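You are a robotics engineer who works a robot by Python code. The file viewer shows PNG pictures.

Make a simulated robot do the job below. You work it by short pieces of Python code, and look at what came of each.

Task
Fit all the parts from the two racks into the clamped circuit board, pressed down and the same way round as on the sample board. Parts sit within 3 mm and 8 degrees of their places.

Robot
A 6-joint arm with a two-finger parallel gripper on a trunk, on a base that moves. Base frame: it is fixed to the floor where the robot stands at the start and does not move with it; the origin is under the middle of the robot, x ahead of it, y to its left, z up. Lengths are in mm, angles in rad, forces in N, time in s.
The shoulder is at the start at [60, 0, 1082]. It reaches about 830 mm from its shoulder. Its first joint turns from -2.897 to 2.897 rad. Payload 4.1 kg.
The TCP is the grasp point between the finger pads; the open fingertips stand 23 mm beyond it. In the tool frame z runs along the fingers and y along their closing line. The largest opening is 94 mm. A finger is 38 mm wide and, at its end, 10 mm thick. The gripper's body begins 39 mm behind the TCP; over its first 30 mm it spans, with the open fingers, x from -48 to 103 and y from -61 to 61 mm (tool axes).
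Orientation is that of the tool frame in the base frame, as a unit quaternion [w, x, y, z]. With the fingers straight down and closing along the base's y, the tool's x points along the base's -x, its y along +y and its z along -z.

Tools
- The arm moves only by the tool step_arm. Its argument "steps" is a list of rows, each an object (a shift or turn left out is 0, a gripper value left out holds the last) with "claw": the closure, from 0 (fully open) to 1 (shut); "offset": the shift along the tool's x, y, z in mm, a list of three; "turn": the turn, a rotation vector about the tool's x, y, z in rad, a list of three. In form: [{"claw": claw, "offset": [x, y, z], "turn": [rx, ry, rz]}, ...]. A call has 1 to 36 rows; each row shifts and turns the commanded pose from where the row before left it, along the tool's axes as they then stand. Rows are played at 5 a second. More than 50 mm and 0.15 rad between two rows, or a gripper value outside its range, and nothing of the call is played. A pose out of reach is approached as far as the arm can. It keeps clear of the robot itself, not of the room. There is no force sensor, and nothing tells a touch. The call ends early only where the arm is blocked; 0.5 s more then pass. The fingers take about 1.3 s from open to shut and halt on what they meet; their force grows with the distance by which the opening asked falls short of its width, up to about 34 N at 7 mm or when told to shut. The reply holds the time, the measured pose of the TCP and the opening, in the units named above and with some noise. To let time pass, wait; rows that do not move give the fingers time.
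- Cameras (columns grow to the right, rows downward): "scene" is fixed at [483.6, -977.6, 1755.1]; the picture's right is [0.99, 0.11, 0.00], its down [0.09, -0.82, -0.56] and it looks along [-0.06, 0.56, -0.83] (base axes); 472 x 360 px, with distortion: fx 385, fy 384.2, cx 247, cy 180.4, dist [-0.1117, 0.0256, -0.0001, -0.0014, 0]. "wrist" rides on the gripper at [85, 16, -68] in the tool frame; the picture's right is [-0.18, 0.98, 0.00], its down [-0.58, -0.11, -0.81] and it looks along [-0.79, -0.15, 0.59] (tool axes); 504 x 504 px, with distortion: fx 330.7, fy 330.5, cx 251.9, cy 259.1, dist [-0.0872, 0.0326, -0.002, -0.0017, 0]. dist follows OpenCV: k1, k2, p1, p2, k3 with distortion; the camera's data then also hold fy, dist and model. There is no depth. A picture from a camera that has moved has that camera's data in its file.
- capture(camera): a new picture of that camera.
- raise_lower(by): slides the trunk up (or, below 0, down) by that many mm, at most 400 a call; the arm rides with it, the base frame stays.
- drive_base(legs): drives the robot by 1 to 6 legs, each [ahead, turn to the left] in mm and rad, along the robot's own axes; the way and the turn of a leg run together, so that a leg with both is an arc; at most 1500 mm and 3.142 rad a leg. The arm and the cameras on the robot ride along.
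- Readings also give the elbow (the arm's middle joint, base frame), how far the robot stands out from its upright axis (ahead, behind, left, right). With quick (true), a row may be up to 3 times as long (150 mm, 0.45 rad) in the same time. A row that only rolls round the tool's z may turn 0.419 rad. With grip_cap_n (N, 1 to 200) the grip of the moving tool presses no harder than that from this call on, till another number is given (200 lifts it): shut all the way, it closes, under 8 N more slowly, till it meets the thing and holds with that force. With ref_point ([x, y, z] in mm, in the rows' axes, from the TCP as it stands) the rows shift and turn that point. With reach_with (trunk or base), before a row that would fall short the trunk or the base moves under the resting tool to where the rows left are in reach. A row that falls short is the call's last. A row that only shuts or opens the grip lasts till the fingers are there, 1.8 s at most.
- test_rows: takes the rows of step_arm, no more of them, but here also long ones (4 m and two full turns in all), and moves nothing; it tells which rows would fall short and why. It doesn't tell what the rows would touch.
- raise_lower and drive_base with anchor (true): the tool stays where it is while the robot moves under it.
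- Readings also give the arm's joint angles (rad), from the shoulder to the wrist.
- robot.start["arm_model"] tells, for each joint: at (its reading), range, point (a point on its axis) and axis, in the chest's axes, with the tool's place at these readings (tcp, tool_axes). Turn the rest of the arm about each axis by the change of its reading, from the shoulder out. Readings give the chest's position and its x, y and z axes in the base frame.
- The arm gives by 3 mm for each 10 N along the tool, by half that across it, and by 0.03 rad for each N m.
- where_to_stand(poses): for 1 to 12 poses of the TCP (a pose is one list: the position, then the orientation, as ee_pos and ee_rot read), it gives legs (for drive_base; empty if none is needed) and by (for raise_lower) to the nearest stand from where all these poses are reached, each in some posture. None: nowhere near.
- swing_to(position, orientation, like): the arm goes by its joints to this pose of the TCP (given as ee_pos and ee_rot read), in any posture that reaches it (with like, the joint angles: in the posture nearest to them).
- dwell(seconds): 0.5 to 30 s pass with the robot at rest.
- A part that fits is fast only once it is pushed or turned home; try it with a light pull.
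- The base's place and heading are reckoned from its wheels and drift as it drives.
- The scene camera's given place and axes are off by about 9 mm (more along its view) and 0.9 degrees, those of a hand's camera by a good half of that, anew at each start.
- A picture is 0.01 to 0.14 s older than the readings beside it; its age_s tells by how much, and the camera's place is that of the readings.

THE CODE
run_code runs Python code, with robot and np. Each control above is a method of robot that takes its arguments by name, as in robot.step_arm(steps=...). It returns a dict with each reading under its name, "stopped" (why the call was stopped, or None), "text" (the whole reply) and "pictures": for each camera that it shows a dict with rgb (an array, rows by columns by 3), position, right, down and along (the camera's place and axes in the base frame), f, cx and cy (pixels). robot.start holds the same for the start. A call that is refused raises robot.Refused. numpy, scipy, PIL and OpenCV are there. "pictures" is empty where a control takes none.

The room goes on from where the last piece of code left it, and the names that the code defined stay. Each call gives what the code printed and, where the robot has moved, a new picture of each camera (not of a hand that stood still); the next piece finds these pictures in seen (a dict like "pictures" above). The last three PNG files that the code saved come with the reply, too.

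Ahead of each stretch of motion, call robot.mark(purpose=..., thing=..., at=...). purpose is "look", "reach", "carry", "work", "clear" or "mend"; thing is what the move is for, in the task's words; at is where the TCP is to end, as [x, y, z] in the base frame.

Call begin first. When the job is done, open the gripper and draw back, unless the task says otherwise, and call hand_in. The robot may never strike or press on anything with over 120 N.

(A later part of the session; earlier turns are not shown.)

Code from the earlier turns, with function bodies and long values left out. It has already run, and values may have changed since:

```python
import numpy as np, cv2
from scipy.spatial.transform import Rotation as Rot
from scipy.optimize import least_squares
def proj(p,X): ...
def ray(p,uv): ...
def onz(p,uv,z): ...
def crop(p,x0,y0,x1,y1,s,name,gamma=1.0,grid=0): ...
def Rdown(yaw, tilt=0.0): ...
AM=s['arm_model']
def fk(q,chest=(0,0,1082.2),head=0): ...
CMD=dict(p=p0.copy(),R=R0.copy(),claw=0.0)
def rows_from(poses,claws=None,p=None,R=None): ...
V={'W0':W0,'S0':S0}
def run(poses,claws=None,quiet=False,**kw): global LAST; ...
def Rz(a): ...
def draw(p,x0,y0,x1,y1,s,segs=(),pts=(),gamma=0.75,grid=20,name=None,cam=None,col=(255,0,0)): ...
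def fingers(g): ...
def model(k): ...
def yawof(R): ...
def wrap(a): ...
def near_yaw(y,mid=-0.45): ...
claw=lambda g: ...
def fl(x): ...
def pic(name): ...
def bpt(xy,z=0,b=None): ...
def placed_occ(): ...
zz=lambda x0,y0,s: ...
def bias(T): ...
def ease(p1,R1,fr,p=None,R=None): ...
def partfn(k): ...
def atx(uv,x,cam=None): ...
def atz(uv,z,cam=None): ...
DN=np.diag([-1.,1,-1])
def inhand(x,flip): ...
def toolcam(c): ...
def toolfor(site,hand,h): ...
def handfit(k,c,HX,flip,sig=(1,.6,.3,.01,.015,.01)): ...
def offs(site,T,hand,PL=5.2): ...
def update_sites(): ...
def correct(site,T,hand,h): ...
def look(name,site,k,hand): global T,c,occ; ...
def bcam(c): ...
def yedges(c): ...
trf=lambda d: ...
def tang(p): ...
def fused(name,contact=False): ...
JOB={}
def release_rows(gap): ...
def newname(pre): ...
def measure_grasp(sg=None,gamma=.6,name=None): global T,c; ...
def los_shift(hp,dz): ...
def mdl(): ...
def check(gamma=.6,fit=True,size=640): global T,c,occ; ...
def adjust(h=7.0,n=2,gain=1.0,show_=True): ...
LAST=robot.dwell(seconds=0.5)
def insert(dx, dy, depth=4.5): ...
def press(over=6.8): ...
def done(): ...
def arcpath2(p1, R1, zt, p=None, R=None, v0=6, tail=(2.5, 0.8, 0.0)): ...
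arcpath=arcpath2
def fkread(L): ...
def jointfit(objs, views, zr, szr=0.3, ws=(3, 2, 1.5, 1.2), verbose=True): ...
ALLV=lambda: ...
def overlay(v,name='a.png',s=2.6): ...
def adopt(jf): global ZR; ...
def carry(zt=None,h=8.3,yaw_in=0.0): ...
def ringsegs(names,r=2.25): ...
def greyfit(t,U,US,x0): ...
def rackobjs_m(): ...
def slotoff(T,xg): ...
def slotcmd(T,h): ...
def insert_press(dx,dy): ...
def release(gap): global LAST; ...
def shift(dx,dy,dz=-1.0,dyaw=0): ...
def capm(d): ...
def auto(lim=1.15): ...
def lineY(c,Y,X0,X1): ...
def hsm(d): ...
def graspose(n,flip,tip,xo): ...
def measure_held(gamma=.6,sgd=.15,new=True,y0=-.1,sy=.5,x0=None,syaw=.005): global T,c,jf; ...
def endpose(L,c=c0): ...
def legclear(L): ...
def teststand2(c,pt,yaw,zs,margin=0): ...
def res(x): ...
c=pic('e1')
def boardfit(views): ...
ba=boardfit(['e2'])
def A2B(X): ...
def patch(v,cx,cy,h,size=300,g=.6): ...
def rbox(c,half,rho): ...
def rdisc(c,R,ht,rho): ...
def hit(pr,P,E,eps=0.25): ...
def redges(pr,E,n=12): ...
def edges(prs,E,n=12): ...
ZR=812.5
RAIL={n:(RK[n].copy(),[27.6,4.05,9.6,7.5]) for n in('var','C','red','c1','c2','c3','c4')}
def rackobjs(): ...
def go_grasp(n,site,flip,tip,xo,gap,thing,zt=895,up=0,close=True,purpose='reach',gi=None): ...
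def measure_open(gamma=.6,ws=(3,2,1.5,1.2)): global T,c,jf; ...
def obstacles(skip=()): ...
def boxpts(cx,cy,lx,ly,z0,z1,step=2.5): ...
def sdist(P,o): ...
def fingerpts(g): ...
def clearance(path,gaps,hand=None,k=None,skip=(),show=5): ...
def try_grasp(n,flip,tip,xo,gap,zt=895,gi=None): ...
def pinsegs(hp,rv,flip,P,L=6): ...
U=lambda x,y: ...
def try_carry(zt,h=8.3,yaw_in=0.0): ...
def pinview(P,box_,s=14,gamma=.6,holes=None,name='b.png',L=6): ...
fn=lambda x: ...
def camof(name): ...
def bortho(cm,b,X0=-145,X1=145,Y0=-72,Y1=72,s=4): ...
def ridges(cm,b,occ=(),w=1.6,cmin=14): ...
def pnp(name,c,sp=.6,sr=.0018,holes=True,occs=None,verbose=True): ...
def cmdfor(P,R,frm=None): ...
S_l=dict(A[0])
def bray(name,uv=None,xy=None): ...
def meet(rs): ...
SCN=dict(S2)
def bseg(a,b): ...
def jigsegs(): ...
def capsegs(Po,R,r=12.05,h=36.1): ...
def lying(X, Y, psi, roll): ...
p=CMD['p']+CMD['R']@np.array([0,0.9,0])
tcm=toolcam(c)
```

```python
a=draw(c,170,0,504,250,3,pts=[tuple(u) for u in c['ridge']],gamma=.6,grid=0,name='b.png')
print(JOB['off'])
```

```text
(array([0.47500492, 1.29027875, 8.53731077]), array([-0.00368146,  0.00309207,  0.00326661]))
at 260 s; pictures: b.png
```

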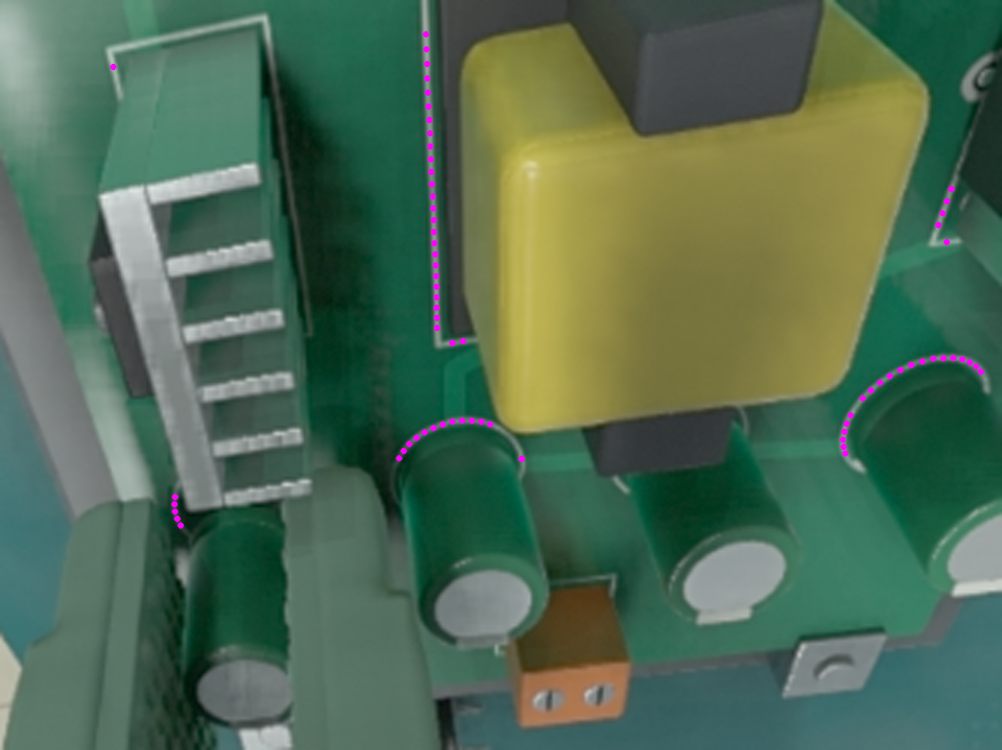

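```python
auto()
```

```text
t 260.2 stop None pos [363.0, -379.8, 862.7] err [ 1.3 -2.   0.6] [ 0.0034  0.0006 -0.0001] gap 14.2 q [-0.466, 0.435, 0.0, 2.393, 0.009, 0.318, 1.253] chest [134.9, -105.4, 1082.5]
p95_c3 tool-cmd [ 1.6 -1.6  1. ] [ 4.9 -0.4  1.5]
hand fit - assumed [-0.02 -0.07  0.  ] [-0.4  1.1  1.1] [0.14 0.09] 0.54
pnp holes 0 lines 66 8 [-0.18  1.2   0.43] [-0.8 -1.9  0.7] median res mm 0.048 sd [0.11 0.05 0.17]
c1 origin off [-0.25 -0.05  7.44] tips off [-0.26 -0.07  1.44] rot mrad [-3.   1.9  4.2]
bias [ 1.39 -0.36  1.38] [ 4.1 -2.3  2.1]
t 261.5 stop None pos [363.3, -379.1, 859.4] err [ 1.7 -1.2  3.3] [ 0.0045 -0.0011 -0.0018] gap 14.2 q [-0.464, 0.45, 0.0, 2.391, 0.01, 0.307, 1.251] chest [134.8, -105.1, 1082.6]
p96_c3 tool-cmd [ 0.8 -1.   3.5] [ 4.7 -1.  -0.2]
hand fit - assumed [ 0.05 -0.05  0.  ] [ 1.4  2.  -0.5] [0.13 0.09] 0.54
pnp holes 0 lines 59 7 [0.53 0.72 0.22] [-0.6 -1.3  0.6] median res mm 0.041 sd [0.15 0.06 0.21]
c1 origin off [-0.09 -0.04  3.82] tips off [-0.11 -0.06 -2.18] rot mrad [-2.9  2.   2.4]
bias [ 1.37 -0.32  3.7 ] [ 4.1 -2.4  0.4]
t 262.3 stop None pos [362.3, -379.7, 855.0] err [ 0.7 -1.8  7. ] [ 0.0028 -0.0021  0.001 ] gap 14.2 q [-0.464, 0.466, 0.0, 2.386, 0.01, 0.293, 1.251] chest [134.3, -105.4, 1081.7]
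p97_c3 tool-cmd [ 1.  -1.1  7.6] [ 3.6 -1.7  1.5]
hand fit - assumed [-0.03 -0.11  0.  ] [0.6 1.2 1.1] [0.14 0.09] 0.55
pnp holes 0 lines 51 5 [0.41 0.79 0.23] [-0.5 -1.4 -0.1] median res mm 0.046 sd [0.19 0.07 0.25]
c1 origin off [-0.07 -0.   -0.2 ] tips off [-0.08 -0.01 -6.2 ] rot mrad [-1.8  1.4  3.4]
bias [ 1.38 -0.33  7.8 ] [ 3.2 -3.1  1.4]
at 262 s; pictures: scene, wrist, a.png
```

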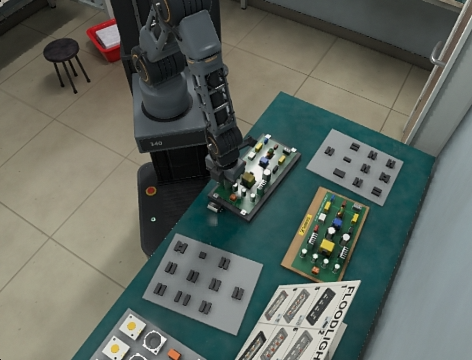

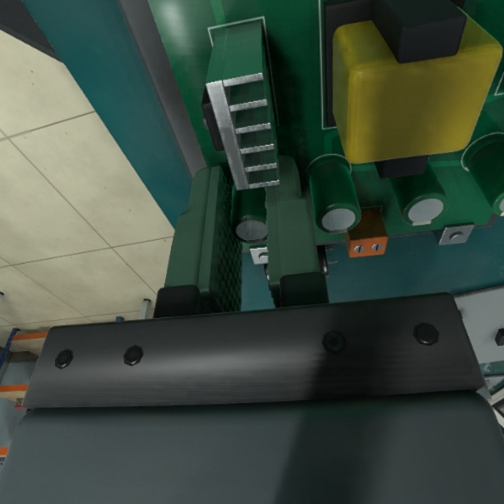

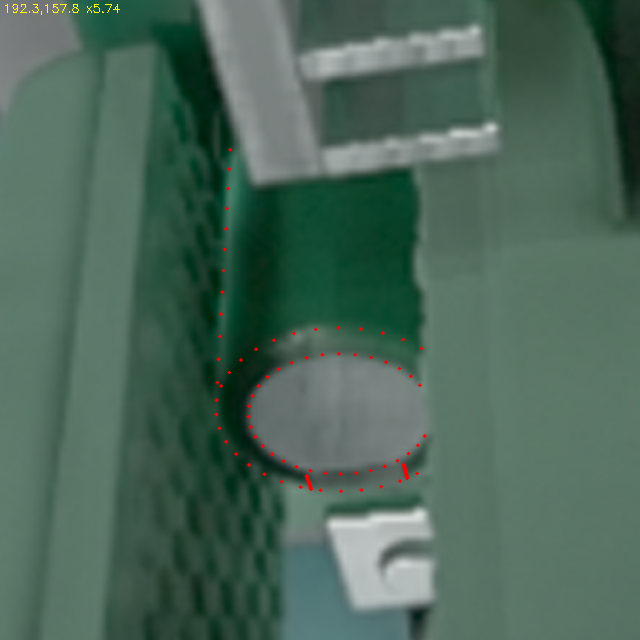

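```python
release(20)
PRE=np.array([0.4,-1.2,-1.0])
Rb=ba['Rb']; Rg=Rb@DN.T
Ph=bpt((166,-35),55); P_,R_=cmdfor(Ph,Rg)
path=arcpath(P_,R_,823.8+60,v0=6); print([np.round((q-ba['board'][:3])@Rb,1).tolist() for q,_ in path])
print(robot.test_rows(steps=rows_from(path))['text'][:40]); clearance(path,[20]*4+[58]*10);
```

```text
t 263.1 stop None pos [362.4, -379.7, 854.9] err [ 0.8 -1.8  1. ] [ 0.0028 -0.0021  0.001 ] gap 20.6 q [-0.464, 0.463, 0.0, 2.389, 0.01, 0.295, 1.253] chest [135.3, -104.6, 1081.1]
placed ['y2', 'org', 'tr', 'blu', 'y1', 'fus', 'grey', 'br', 'C2', 'hs2', 'var', 'tor', 'red', 'rel', 'hs1', 'c2', 'c3', 'c4', 'c1']
[[89.2, -47.5, 40.9], [100.6, -45.7, 57.1], [127.3, -41.5, 60.0], [147.6, -38.2, 59.8], [161.1, -36.1, 59.4], [166.1, -35.3, 56.8], [166.1, -35.3, 55.1], [166.1, -35.3, 54.3]]
every row is in reach
8 rows; clear [('f:Bc1', (1.0, 1)), ('f:Bc2', (3.0, 0)), ('f:Bhs1', (6.8, 0)), ('f:Btr', (13.5, 0)), ('f:Borg', (19.3, 0.25))]
at 263 s; pictures: scene, wrist
```

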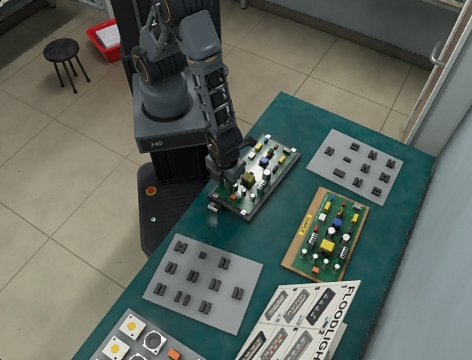

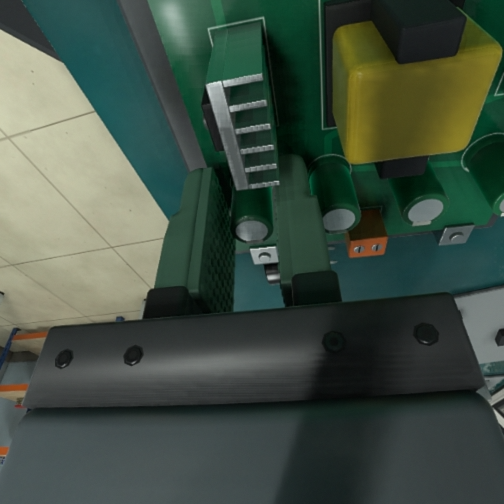

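```python
path=arcpath(P_,R_,823.8+68,v0=6); print([np.round((q-ba['board'][:3])@Rb,1).tolist() for q,_ in path])
cl=[None]*len(path); cl[3]=claw(58)
robot.mark(purpose='mend',thing='fallen large black capacitor',at=fl(Ph))
run(path,cl)
name='f1'; c=pic(name); occ=[(fingers(c['gap']+1.5),)+c['T']]+placed_occ(); T=pnp(name,c); V[name]['Tv']=T; print('TCP in board',((T[0]-ba['board'][:3])@Rb).round(2))
draw(c,150,60,360,220,5,segs=jigsegs()+capsegs(*lying(158,-17,-np.pi/2,-1.0)),pts=[tuple(u) for u in c['ridge']],gamma=.55,grid=20,name='a.png'); crop(c,170,70,340,200,6,'b.png',.5,20)
```

```text
[[89.2, -47.5, 42.0], [98.1, -46.1, 63.3], [127.8, -41.4, 68.0], [150.6, -37.7, 67.3], [165.2, -35.4, 64.1], [166.1, -35.3, 56.8], [166.1, -35.3, 55.1], [166.1, -35.3, 54.3]]
t 264.9 stop None pos [337.6, -452.5, 879.4] err [ 2.3 -1.4  1.3] [-0.0007 -0.005   0.0018] gap 58.3 q [-0.262, 0.452, 0.0, 2.257, 0.0, 0.431, 1.066] chest [135.3, -104.5, 1081.2]
f1 tool-cmd [ 1.5 -0.9  1.5] [ 0.4 -5.3  1.6]
pnp holes 0 lines 0 0 [0. 0. 0.] [0. 0. 0.] median res mm None sd [0.6 0.6 0.6]
TCP in board [166.08 -33.5   55.77]
Traceback (most recent call last):
  File "code179", line 6, in <module>
    draw(c,150,60,360,220,5,segs=jigsegs()+capsegs(*lying(158,-17,-np.pi/2,-1.0)),pts=[tuple(u) for u in c['ridge']],gamma=.55,grid=20,name='a.png'); crop(c,170,70,340,200,6,'b.png',.5,20)
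    ~~~~^^^^^^^^^^^^^^^^^^^^^^^^^^^^^^^^^^^^^^^^^^^^^^^^^^^^^^^^^^^^^^^^^^^^^^^^^^^^^^^^^^^^^^^^^^^^^^^^^^^^^^^^^^^^^^^^^^^^^^^^^^^^^^^^^^^^^^^^^^^^
  File "code19", line 12, in draw
    for i in range(4): cv2.line(a,T(q[i]),T(q[i+1]),col,1,cv2.LINE_AA,4)
                       ~~~~~~~~^^^^^^^^^^^^^^^^^^^^^^^^^^^^^^^^^^^^^^^^^
cv2.error: OpenCV(4.12.0) :-1: error: (-5:Bad argument) in function 'line'
> Overload resolution failed:
>  - Can't parse 'pt2'. Sequence item with index 0 has a wrong type
>  - Can't parse 'pt2'. Sequence item with index 0 has a wrong type
at 265 s; pictures: scene, wrist
```

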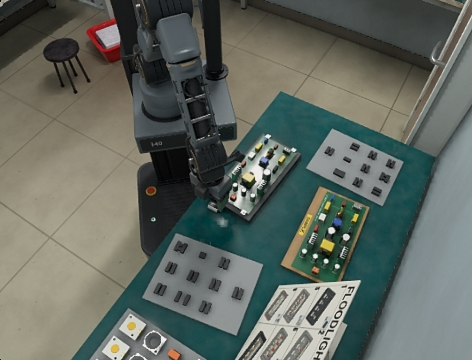

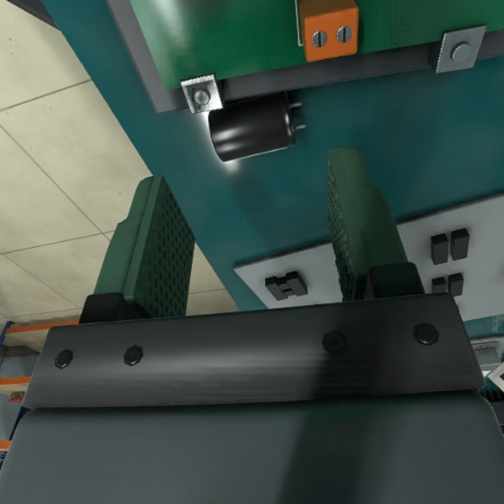

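```python
jig1=[bseg((145.5,73,-8.6),(145.5,-73,-8.6)),bseg((145.5,-73,-8.6),(110,-73,-8.6)),bseg((132,62.15,0),(132,-62.15,0)),bseg((132,-62.15,0),(110,-62.15,0))]
draw(c,140,40,360,200,5,segs=jig1+capsegs(*lying(158,-17,-np.pi/2,-1.0)),gamma=.55,grid=20,name='a.png'); crop(c,195,80,320,175,9,'b.png',.5,10)
```

```text
at 265 s; pictures: a.png, b.png
```

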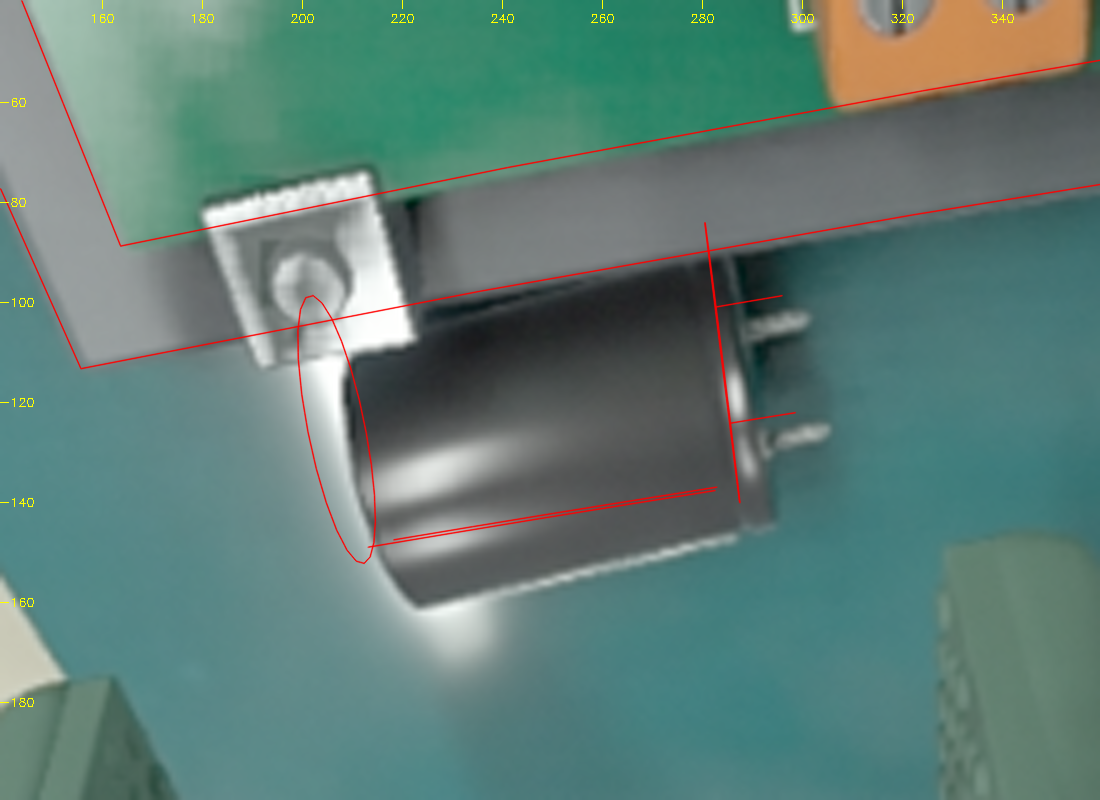

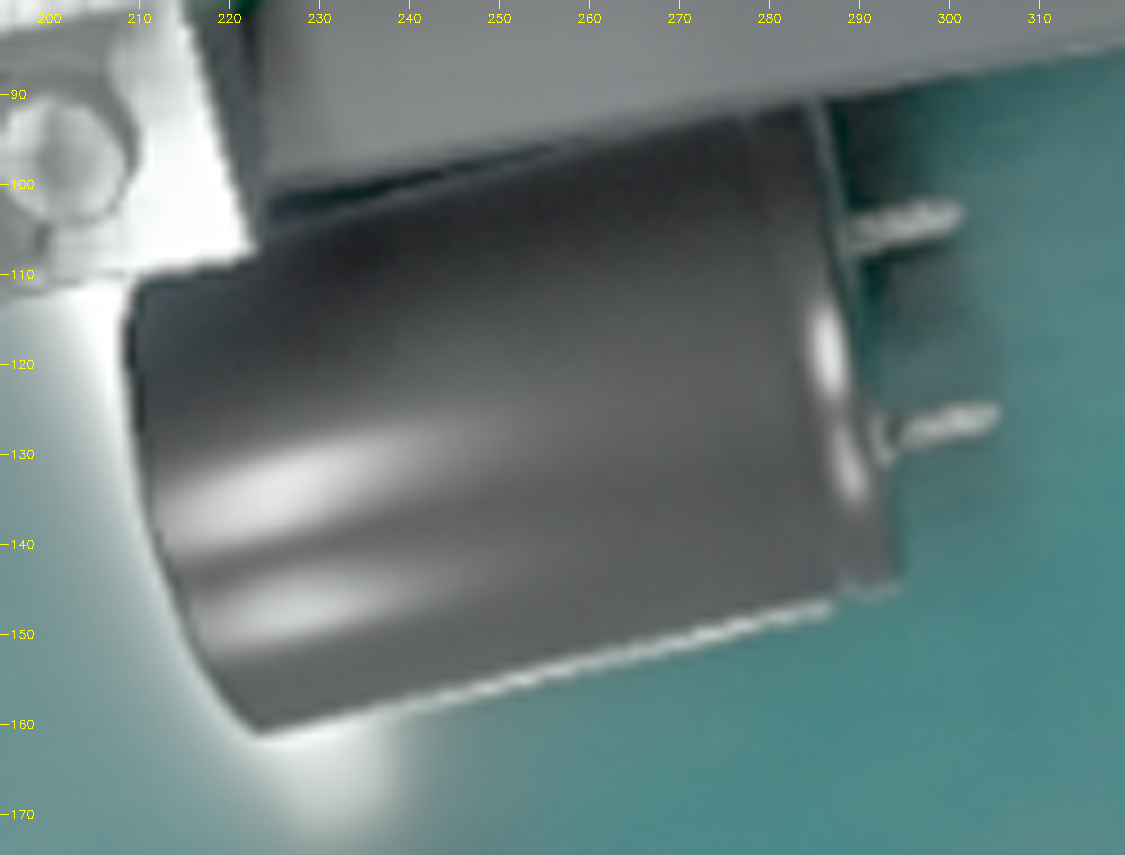

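```python
def sil_res(cm,Po,R,uv,r=12.05):
    d=ray(cm,np.array(uv,float)); n=np.cross(d,R[:,2]); n/=np.linalg.norm(n,axis=1)[:,None]; return abs(n@(Po-cm['position']))-r
def rim_res(cm,Po,R,uv,z,r=12.05):
    th=np.linspace(0,2*np.pi,1440); Q=proj(cm,Po+np.c_[r*np.cos(th),r*np.sin(th),np.full(len(th),z)]@R.T); return np.array([np.min(np.hypot(*(Q-u).T)) for u in np.array(uv)])/2.3
def f_(x):
    Po,R=lying(*x[:4]); Po=Po+[0,0,x[4]]
    pp=proj(c,np.array([Po+R@[-5,0,-6],Po+R@[5,0,-6]]))-[(301.4,103.1),(305.5,125.3)]
    return np.r_[pp.ravel()/2.3,sil_res(c,Po,R,[(224,161.6),(258,153.8),(294,144.9),(226,105.2),(243,100.5)]),rim_res(c,Po,R,[(208.3,117),(210.6,135),(215,149)],36.0),x[4]/1.5*.3]
f=least_squares(f_,[160,-15,-1.5,-1,0]); LY=f.x; print(LY.round(3),f.fun.round(2)); Po,RL=lying(*LY[:4])
print('top centre',((Po+RL[:,2]*36.1-ba['board'][:3])@Rb).round(1),'stripe dir (board)',(RL[:,0]@Rb).round(2))
draw(c,195,80,320,175,9,segs=jig1[:1]+capsegs(Po+[0,0,LY[4]],RL),gamma=.55,grid=10,name='a.png');
A=[robot.capture(camera='scene')['pictures']['scene'] for _ in range(4)]; SCN['rgb']=np.mean([a['rgb'].astype(np.float32) for a in A],0)
sc_=dict(SCN); sc_['rgb']=S_l['rgb']; draw(sc_,198,190,232,220,24,segs=capsegs(Po,RL),gamma=.7,grid=10,name='b.png');
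```

```text
[161.134 -14.138  -1.48   -0.807  -0.259] [ 0.22  0.05  0.2   0.04  0.2   0.35  0.14  0.29  0.29  0.19  0.12  0.1  -0.05]
top centre [164.4 -50.1 -11.7] stripe dir (board) [0.72 0.07 0.69]
at 265 s; pictures: a.png, b.png
```

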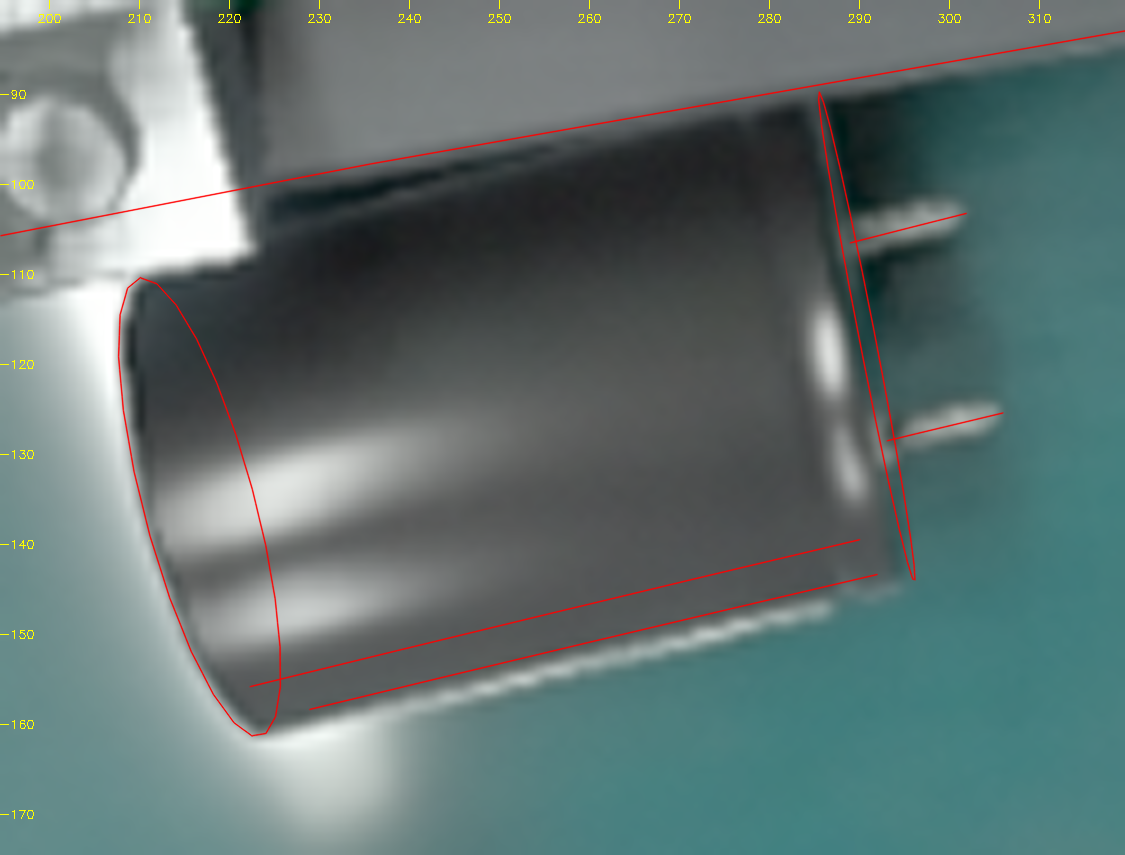

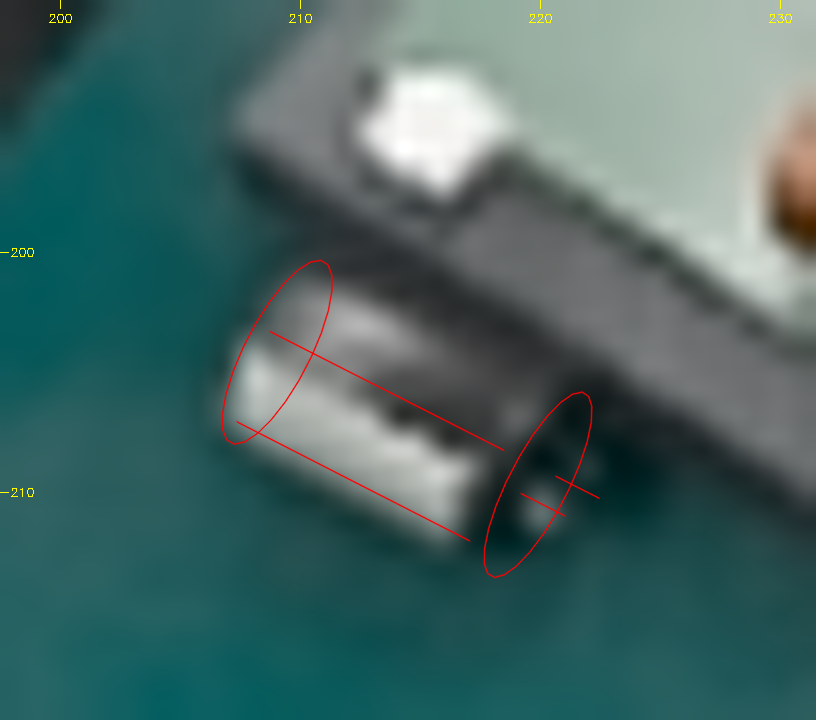

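```python
f=least_squares(lambda x:np.r_[f_(x),(x[3]+1.23)*3],[161,-14,-1.48,-1.23,0]); LY=f.x; print(LY.round(3),f.fun.round(2))
print(AM); print(LAST['text'])
for nm,uv,z in(('rack c1',(175.5,232.7),805),('rack c2',(262.7,263.7),805),('rack c3',(236,335),805),('rack c4',(141.7,297.3),805),('sample corner',(280.5,264.5),812),('sample corner2',(320,187),812),('edge1',(200,196.5),800),('edge2',(150,256),800),('edge3',(135,276),800),('leaflet',(279,285),800),('leaflet2',(244,344),800)):
    X=onz(SCN,np.array(uv),z)[0]; print(nm,X.round(0),((X-ba['board'][:3])@Rb).round(0))
```

```text
[161.177 -14.14   -1.481  -1.227  -0.261] [ 0.22  0.    0.18  0.04  0.21  0.34  0.11  0.29  0.3   0.18  0.11  0.11 -0.05  0.01]
{'at': [-0.68626, 0.04904, 0.0, 1.95808, -0.00017, 1.13446, 0.68626], 'range': [[-2.86234, 2.86234], [-1.46608, 2.05949], [0.0, 0.0], [0.03491, 2.56563], [-2.86234, 2.86234], [-2.00713, 2.00713], [-3.00197, 3.00197]], 'point': [[60.0, -0.1, -160.8], [60.0, -0.1, 0.1], [63.6, 2.8, 93.6], [99.9, 32.5, 310.1], [187.3, 104.1, 297.4], [347.9, 235.6, 200.6], [347.9, 235.6, 130.6]], 'axis': [[0.0, 0.0001, -1.0], [-0.6336, 0.7737, 0.0001], [0.0, 0.0, 0.0], [-0.6336, 0.7737, 0.0001], [0.7012, 0.5743, -0.4226], [-0.6336, 0.7736, 0.0], [0.0, 0.0, -1.0]], 'slides': [False, False, False, False, False, False, False], 'tcp': [347.9, 235.6, 23.6], 'tool_axes': [[-1.0, 0.0, 0.0], [0.0, 1.0, 0.0], [0.0, 0.0, -1.0]]}
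t: 264.9
ee_pos: [337.6, -452.5, 879.4]
ee_rot: [0.001, 0.86, 0.51, 0.0]
finger_gap: 58.3
joint angles: [-0.262, 0.452, 0.0, 2.257, 0.0, 0.431, 1.066]
elbow: [246.0, -304.8, 1348.2]
joints allow a turn about the tool's z of: [1.92, -4.014]
trunk travel left (down, up): [-512.0, 78.0]
robot x, y, heading: [135.1, -105.0, -1.265]
stands out: [445.0, 256.0, 268.0, 268.0]
chest position: [135.3, -104.5, 1081.2]
chest axes: [[0.2993, -0.9542, 0.0], [0.9542, 0.2993, -0.0001], [0.0001, 0.0001, 1.0]]
rack c1 [ 244. -538.  805.] [286. -73. -19.]
rack c2 [ 488. -602.  805.] [224. 172. -19.]
rack c3 [ 440. -789.  805.] [412. 220. -19.]
rack c4 [ 195. -725.  805.] [473. -26. -19.]
sample corner [ 534. -602.  812.] [202. 212. -12.]
sample corner2 [ 638. -349.  812.] [-69. 181. -12.]
edge1 [ 291. -413.  800.] [154. -92. -24.]
edge2 [ 189. -611.  800.] [377. -86. -24.]
edge3 [ 163. -670.  800.] [441. -80. -24.]
leaflet [ 535. -654.  800.] [247. 237. -24.]
leaflet2 [ 461. -807.  800.] [417. 247. -24.]
at 265 s; pictures: none, as the robot has not moved
```

```python
CHP=np.array(LAST['chest position']); HD=-1.2668; RNG=np.array(AM['range']); IDX=[0,1,3,4,5,6]
def ik(P,R,q0):
    def r_(v):
        q=np.zeros(7); q[IDX]=v; p,M=fk(q,CHP,HD); return np.r_[(p-P)/100,Rot.from_matrix(M@R.T).as_rotvec()]
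    f=least_squares(r_,np.array(q0)[IDX],method='lm',xtol=1e-6); q=np.zeros(7); q[IDX]=f.x; return q,np.linalg.norm(f.fun)
def ikpath(poses,q0):
    Q=[np.array(q0)]
    for P,R in poses:
        q,e=ik(P,R,Q[-1])
        if e>.01: return None
        Q.append(q)
    return np.array(Q)
def ypath(a,b,n):
    return [(a[0]+(b[0]-a[0])*t,Rdown(a[1]+(b[1]-a[1])*t,a[2]+(b[2]-a[2])*t)) for t in np.linspace(0,1,n+1)[1:]]
q0=LAST['joint angles']; print(ik(CMD['p'],CMD['R'],q0))
th=np.radians(56); RL_=np.r_[RAIL['rel'][0][:2],ZR]
def marg(Q): return np.minimum(Q-RNG[:,0],RNG[:,1]-Q)[:,IDX].min()
for XY in((190,-10),(190,50)):
  for u in(-3.55,-3.1,-2.6,-2.2):
    Bp=(bpt(XY,15),u+np.pi/2,0); uu=np.array([np.cos(u),np.sin(u),0]); Cp=(bpt(XY,7)+uu*12,u,th)
    Q1=ikpath(ypath((CMD['p'],-2.07,0),Bp,4)+ypath(Bp,Cp,10),q0)
    if Q1 is None: print(XY,u,'no'); continue
    s=''
    for y2 in(-3.74,-3.3,-2.9):
        Dp=(RL_+[0,0,38],y2,th-np.pi/2); Ep=(RL_+[0,0,40],y2+1.92,0)
        Q2=ikpath(ypath(Cp,Dp,14)+ypath(Dp,Ep,12),Q1[-1])
        s+=' | %.2f '%y2+('no' if Q2 is None else 'm%.2f q6min %.2f len %.1f step %.2f'%(marg(Q2),abs(Q2[:,5]).min(),abs(np.diff(Q2,axis=0)).max(1).sum(),abs(np.diff(Q2,axis=0)).max()))
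    print(XY,u,Q1[-1].round(2),'m%.2f q6min %.2f len %.1f'%(marg(Q1),abs(Q1[:,5]).min(),abs(np.diff(Q1,axis=0)).max(1).sum()),s)
```

```text
(array([-0.25993869,  0.45186145,  0.        ,  2.26034914, -0.00973917,  0.43057929,  1.07468398]), np.float64(1.975323156448665e-15))
(190, -10) -3.55 [ 0.12  0.82  0.    2.4   2.2   1.02 -0.07] m0.17 q6min 0.40 len 2.4  | -3.74 no | -3.30 m0.17 q6min 0.38 len 5.6 step 0.44 | -2.90 m0.17 q6min 0.44 len 5.4 step 0.37
(190, -10) -3.1 [0.2  0.85 0.   2.18 1.56 0.97 0.13] m0.31 q6min 0.40 len 2.1  | -3.74 no | -3.30 m0.38 q6min 0.50 len 5.1 step 0.30 | -2.90 m0.38 q6min 0.57 len 4.8 step 0.29
(190, -10) -2.6 [0.16 0.93 0.   1.91 1.01 1.12 0.32] m0.31 q6min 0.40 len 2.3  | -3.74 no | -3.30 m0.59 q6min 0.60 len 4.8 step 0.25 | -2.90 m0.66 q6min 0.57 len 4.4 step 0.29
(190, -10) -2.2 [0.09 1.01 0.   1.69 0.7  1.3  0.34] m0.31 q6min 0.40 len 2.7  | -3.74 no | -3.30 m0.59 q6min 0.65 len 4.8 step 0.26 | -2.90 m0.71 q6min 0.57 len 4.5 step 0.29
(190, 50) -3.55 [-0.03  0.83  0.    2.27  2.29  0.95  0.04] m0.30 q6min 0.43 len 2.6  | -3.74 no | -3.30 m0.30 q6min 0.38 len 5.5 step 0.43 | -2.90 m0.30 q6min 0.45 len 5.5 step 0.38
(190, 50) -3.1 [0.07 0.88 0.   2.05 1.62 0.95 0.25] m0.31 q6min 0.43 len 2.1  | -3.74 no | -3.30 m0.51 q6min 0.53 len 4.9 step 0.28 | -2.90 m0.51 q6min 0.57 len 4.8 step 0.29
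(190, 50) -2.6 [0.06 0.98 0.   1.75 1.06 1.14 0.43] m0.31 q6min 0.43 len 2.2  | -3.74 no | -3.30 m0.59 q6min 0.65 len 4.6 step 0.25 | -2.90 m0.81 q6min 0.57 len 4.3 step 0.29
(190, 50) -2.2 [-0.    1.08  0.    1.49  0.75  1.36  0.46] m0.31 q6min 0.43 len 2.6  | -3.74 no | -3.30 m0.59 q6min 0.69 len 4.7 step 0.25 | -2.90 m0.65 q6min 0.57 len 4.4 step 0.29
at 265 s; pictures: none, as the robot has not moved
```

```python
Po,RL=lying(*LY[:4]); Po=Po+[0,0,LY[4]]; ax=RL[:,2]; ctr_=Po+ax*18.05
uh=float(np.arctan2(ax[1],ax[0])); yA=near_yaw(uh+np.pi/2); RA_=Rdown(yA); hdir=-RA_[:,0]
GA=ctr_+hdir*7+[0,0,4+23]; print('yaw',yA,'target',((GA-ba['board'][:3])@Rb).round(1))
b0=T[0]-CMD['p']; bR0=T[1]@CMD['R'].T
Pc=GA-b0; Rc_=bR0.T@RA_
p0=CMD['p']; R0_=CMD['R']; rv=Rot.from_matrix(R0_.T@Rc_).as_rotvec()
path=[(np.r_[p0[:2]+(Pc-p0)[:2]*a,p0[2]+(Pc-p0)[2]*z_],R0_@Rot.from_rotvec(rv*a).as_matrix()) for a,z_ in((.5,.2),(.95,.52),(1,.8),(1,.95),(1,1))]
robot.mark(purpose='mend',thing='fallen large black capacitor',at=fl(GA))
run(path)
name='f2'; c=pic(name); T=c['T']; print('TCP in board',((T[0]-ba['board'][:3])@Rb).round(2))
draw(c,170,120,350,250,6,segs=jig1[:1]+capsegs(Po,RL),gamma=.55,grid=10,name='a.png');
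```

```text
yaw -1.9851147344081823 target [169.8 -31.5  15. ]
t 266.2 stop None pos [335.3, -456.3, 837.4] err [ 0.1 -1.   0. ] [-0.0007 -0.0036  0.0028] gap 58.3 q [-0.253, 0.585, 0.0, 2.225, 0.0, 0.332, 0.972] chest [135.3, -104.6, 1081.2]
f2 tool-cmd [ 0.2 -1.1  1.2] [ 0.3 -3.7  3. ]
TCP in board [170.55 -32.54  14.68]
at 266 s; pictures: scene, wrist, a.png
```

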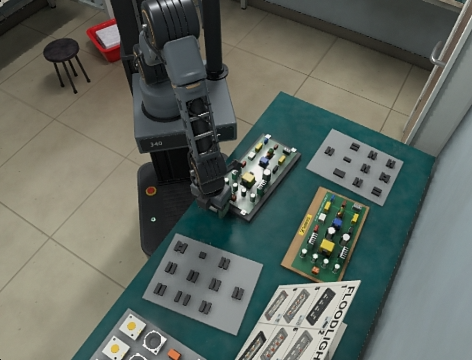

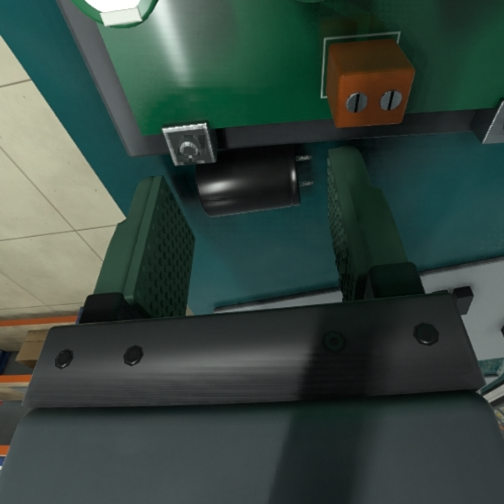

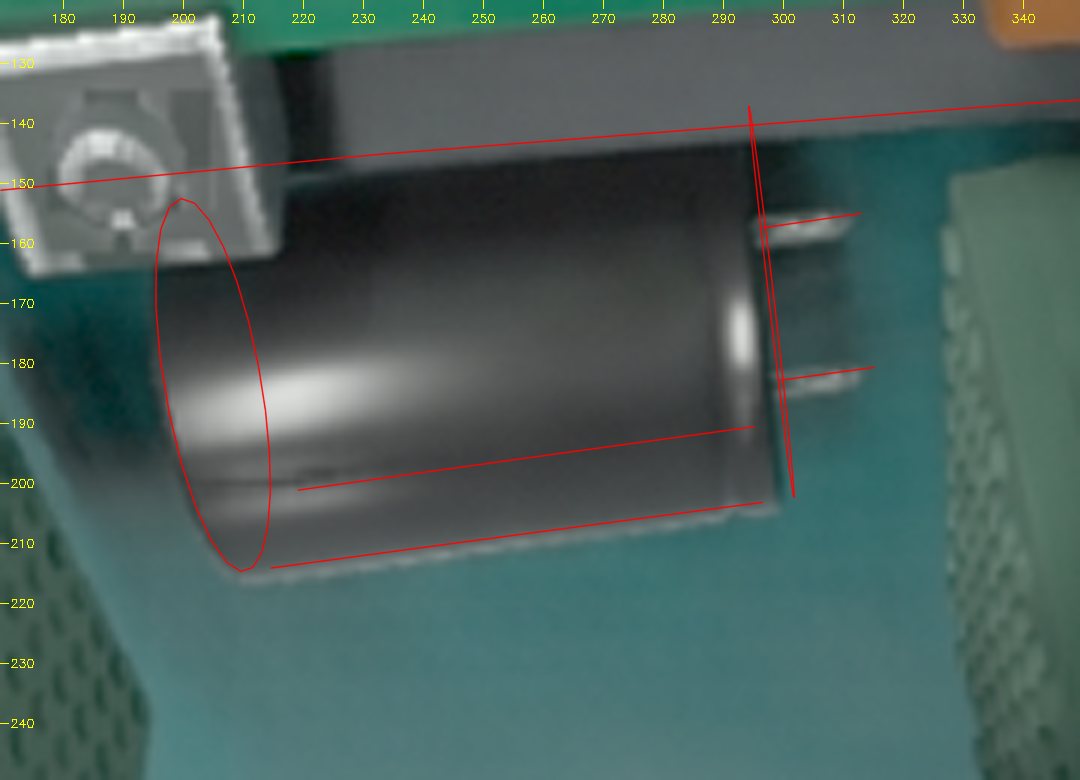

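```python
run([(CMD['p'],CMD['R'])],[1.0])
name='f3'; c=pic(name); T=c['T']
draw(c,170,120,350,250,6,segs=jig1[:1]+capsegs(Po,RL),gamma=.5,grid=10,name='a.png');
```

```text
t 267.2 stop None pos [335.5, -456.2, 837.5] err [ 0.3 -0.9  0.1] [-0.0007 -0.0036  0.0028] gap 34.8 q [-0.255, 0.585, 0.0, 2.225, -0.002, 0.332, 0.974] chest [135.3, -104.5, 1081.2]
f3 tool-cmd [ 0.4 -1.   1.2] [ 0.1 -3.5  2.9]
at 267 s; pictures: scene, wrist, a.png
```

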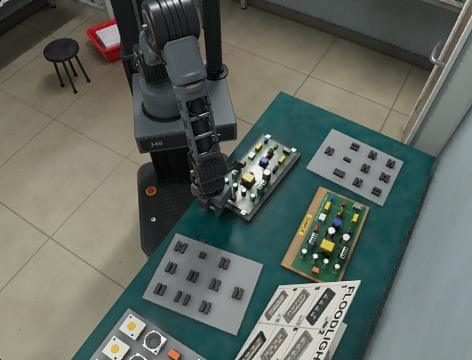

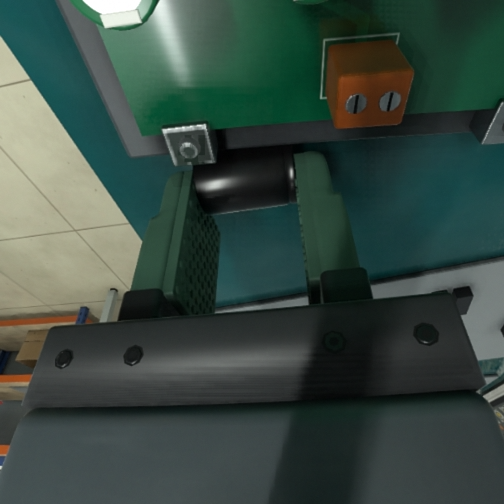

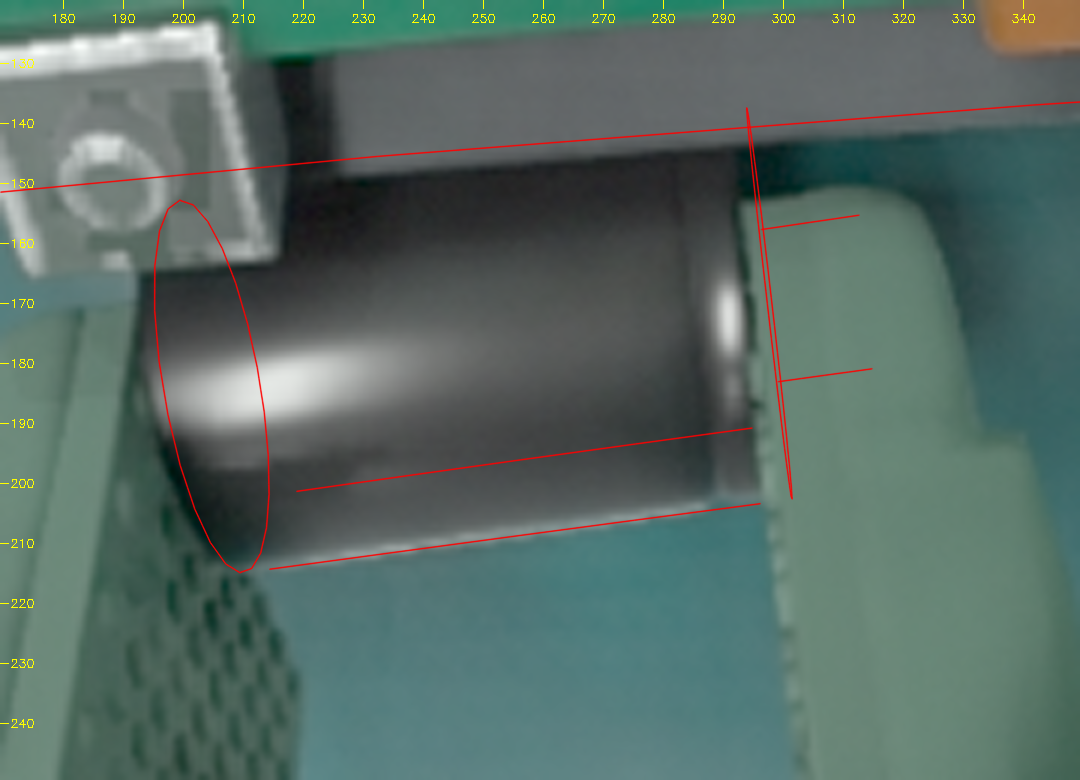

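```python
uB=-2.75; yB=uB+np.pi/2; RB_=Rdown(yB); cB_=bpt((195,-10),0); 
hc=np.array([7.9,0,0])   # cap centre in the tool (x), seen at closing
GB=cB_-RB_@hc; GB[2]=T[0][2]+0.2
b0=T[0]-CMD['p']; bR0=T[1]@CMD['R'].T; Pc=GB-b0; Pc[2]=CMD['p'][2]+0.3; p0=CMD['p'].copy(); y0_=yawof(T[1])
path=[]
for a,r_,dz in((0,0,3.5),(.12,.03,6),(.35,.17,6),(.58,.34,6),(.76,.51,6),(.88,.68,6),(.96,.85,5.5),(1,.97,4),(1,1,1.6),(1,1,.4),(1,1,0)):
    path.append((p0+(Pc-p0)*a+[0,0,dz],bR0.T@Rdown(y0_+(yB-y0_)*r_)))
print(robot.test_rows(steps=rows_from(path))['text'][:50])
robot.mark(purpose='mend',thing='fallen large black capacitor',at=fl(GB))
run(path)
name='f4'; c=pic(name); T=c['T']; print('TCP in board',((T[0]-ba['board'][:3])@Rb).round(2))
crop(c,170,120,350,250,6,'a.png',.5,10)
```

```text
every row is in reach
t 269.9 stop None pos [346.7, -496.1, 839.5] err [ 0.7 -1.1  1.8] [ 0.0012 -0.0019 -0.0016] gap 34.8 q [-0.223, 0.646, 0.0, 2.079, -0.002, 0.419, 0.14] chest [135.3, -104.5, 1081.2]
f4 tool-cmd [ 0.3 -0.7  1.7] [ 2.1 -1.  -0.8]
TCP in board [199.81  -4.1   15.48]
at 270 s; pictures: scene, wrist, a.png
```

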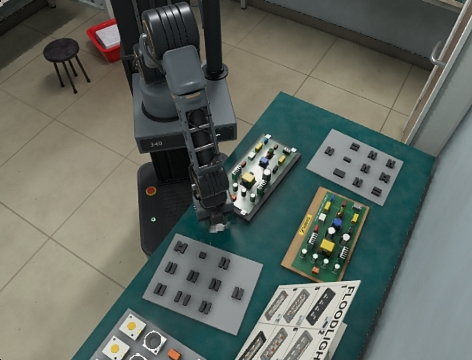

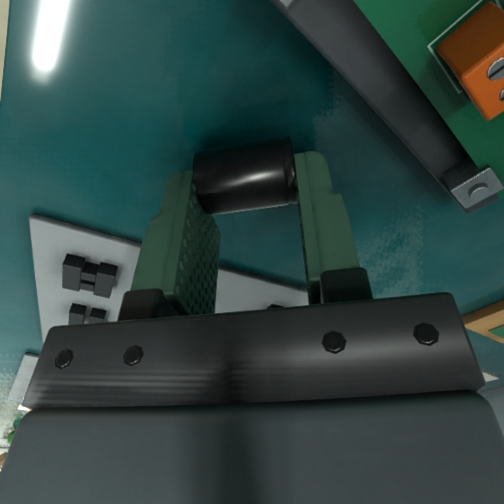

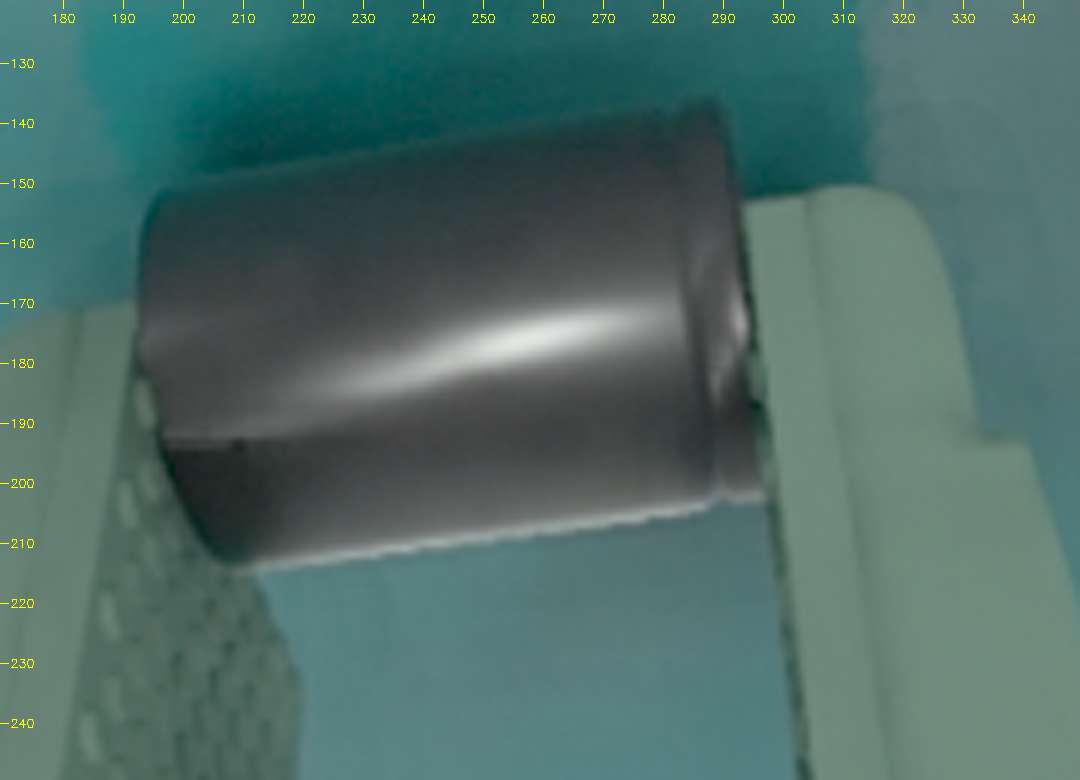

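```python
p=CMD['p']-[0,0,1.1]
run([(p,CMD['R']),(p,CMD['R']),(p,CMD['R'])],[None,None,claw(46)])
name='f5'; c=pic(name); T=c['T']; print('TCP in board',((T[0]-ba['board'][:3])@Rb).round(2))
crop(c,170,110,350,240,6,'a.png',.5,10)
```

```text
t 271.0 stop None pos [346.3, -497.1, 838.1] err [ 0.3 -2.1  1.5] [ 0.0012 -0.0019 -0.0016] gap 45.8 q [-0.223, 0.649, 0.0, 2.077, -0.002, 0.419, 0.14] chest [135.3, -104.5, 1081.2]
f5 tool-cmd [ 0.1 -1.6  2.2] [ 1.6 -1.2 -0.7]
TCP in board [200.68  -3.78  14.95]
at 271 s; pictures: scene, wrist, a.png
```

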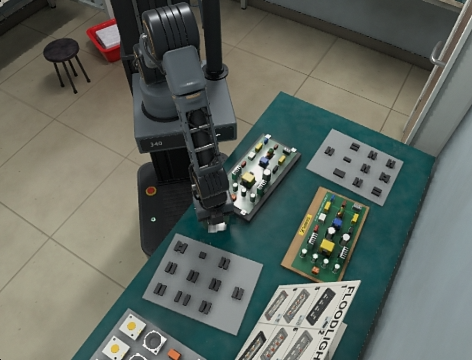

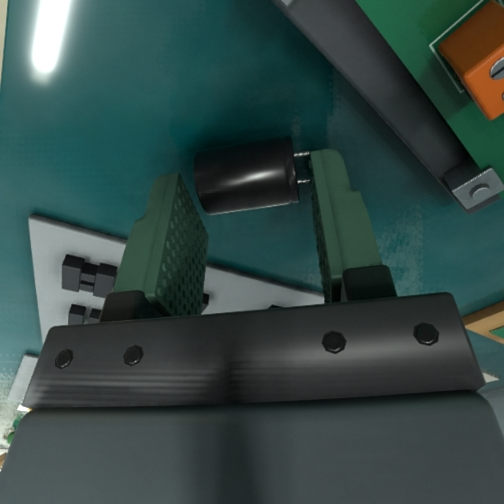

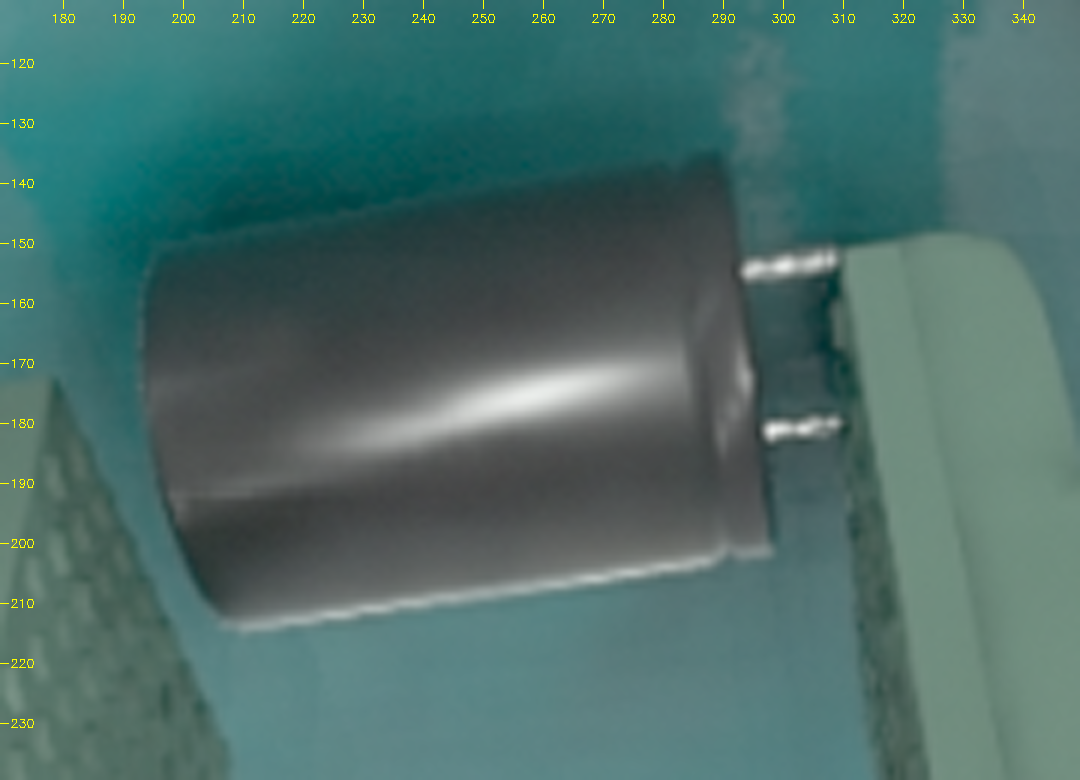

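```python
def f5_(x):
    Po,R=lying(*x[:4]); Po=Po+[0,0,x[4]]
    pp=proj(c,np.array([Po+R@[-5,0,0],Po+R@[5,0,0]]))-[(292.7,154.6),(296.3,181.4)]
    return np.r_[pp.ravel()/2.6,sil_res(c,Po,R,[(212,214.4),(250,209.2),(294,202.3),(200,149.2),(240,143.0),(286,135.2)]),rim_res(c,Po,R,[(193,166),(195.5,187),(200,203)],36.0),x[4]/1.5*.3,(x[3]+1.2)*3]
f=least_squares(f5_,[181,1,-.68,-1.2,0]); LY=f.x; print(LY.round(3),f.fun.round(2))
Po,RL=lying(*LY[:4]); Po=Po+[0,0,LY[4]]; ZT=ba['board'][2]-23.8+LY[4]; print('table z',ZT)
draw(c,170,110,350,240,6,segs=capsegs(Po,RL),gamma=.55,grid=10,name='a.png');
def handpts(g):
    return dict(f=fingerpts(g),b=boxpts(27.5,0,151,122,-69,-39,5),b2=boxpts(25,0,170,136,-130,-69,8),w=boxpts(0,0,110,None,-230,-130,10))
def env():
    O=obstacles()+[('jig',bpt((0,0),-23.8),ba['Rb'],(0,0,292,146.5,15.2)),('pcb',bpt((0,0),-10),ba['Rb'],(0,0,264,124.3,10)),('table',np.array([400,-500,700.]),np.eye(3),(0,0,2000,2000,ZT-700)),('plate',np.array([341.5,-663.5,800.]),Rz(1.315),(0,0,196,255,5.1))]
    for n,(x,d) in RAIL.items(): O+=[('rail'+n,np.r_[x[:2],805.1],Rz(x[2]),(0,s_*(d[1]/2+d[2]/2),d[0],d[2],7.6)) for s_ in(-1,1)]
    O.append(('railtor',np.array([328.3,-599.9,805.1]),Rz(1.315),(0,0,16,16,7.6)))
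    return O
def clear2(poses,g,capinhand=None,extra=(),show=8):
    Hp=handpts(g); O=env()+list(extra); best={}
    if capinhand is not None: Hp['cap']=capinhand[0]+np.vstack([boxpts(0,0,24.1,None,0,36.1)]+[boxpts(s_*5,0,1.5,1.5,-6,0) for s_ in(-1,1)])@capinhand[1].T
    for i,(p,R) in enumerate(poses):
        for tag,Q in Hp.items():
            W=p+Q@R.T
            for o in O:
                d=sdist(W,o).min(); key=tag+':'+o[0]
                if d<best.get(key,(1e9,))[0]: best[key]=(round(float(d),1),i)
    print('clear',sorted(best.items(),key=lambda kv:kv[1][0])[:show])
ax=RL[:,2]; uC=near_yaw(float(np.arctan2(ax[1],ax[0])),-2.5); TH=np.radians(55); RC_=Rdown(uC,TH); As=26.0
A_=Po+ax*As; A_[2]=ZT+2.2; GC=A_-RC_@np.array([-19,0,23.]); print('u',uC,'TCP',GC.round(1))
clear2([(GC,RC_)],46)
hC=((Po-GC)@RC_,RC_.T@RL); print('cap in tool',hC[0].round(1))
for y2 in(-3.0,-3.2):
    RD_=Rdown(y2,TH-np.pi/2); GD=RL_-RD_@hC[0]; Rcap=RD_@hC[1]; print(y2,'cap up',Rcap[:,2].round(3),'part yaw',np.arctan2(Rcap[1,0],Rcap[0,0]).round(2),GD.round(1)); clear2([(GD,RD_)],34,hC)
```

```text
[180.927   0.879  -0.67   -1.157  -0.038] [ 0.46  0.21  0.33 -0.03  0.5   0.58  0.3   0.58  0.26  0.25  0.24  0.29  0.16 -0.01  0.13]
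table z 799.9966434762287
u -2.7451608385290127 TCP [ 328.4 -494.7  831. ]
clear [('f:table', (2.2, 0)), ('b:railhs', (8.1, 0)), ('b2:railhs', (8.7, 0)), ('b:plate', (8.9, 0)), ('b:table', (14.0, 0)), ('b2:plate', (16.3, 0)), ('f:clamp', (17.8, 0)), ('b2:table', (21.4, 0))]
cap in tool [ 4.   0.  38.6]
-3.0 cap up [-0. -0.  1.] part yaw -1.02 [ 315.9 -715.5  846.6]
clear [('cap:railrel', (-0.0, 0)), ('cap:plate', (1.6, 0)), ('cap:table', (6.7, 0)), ('b:railred', (6.8, 0)), ('f:railrel', (9.2, 0)), ('f:plate', (11.8, 0)), ('b:plate', (14.4, 0)), ('f:railc3', (15.5, 0))]
-3.2 cap up [-0.  0.  1.] part yaw -1.22 [ 316.  -719.3  846.6]
clear [('cap:railrel', (-0.0, 0)), ('cap:plate', (1.6, 0)), ('cap:table', (6.7, 0)), ('b:railred', (6.8, 0)), ('f:railrel', (7.9, 0)), ('f:plate', (11.8, 0)), ('b:plate', (14.4, 0)), ('f:table', (16.9, 0))]
at 271 s; pictures: a.png
```

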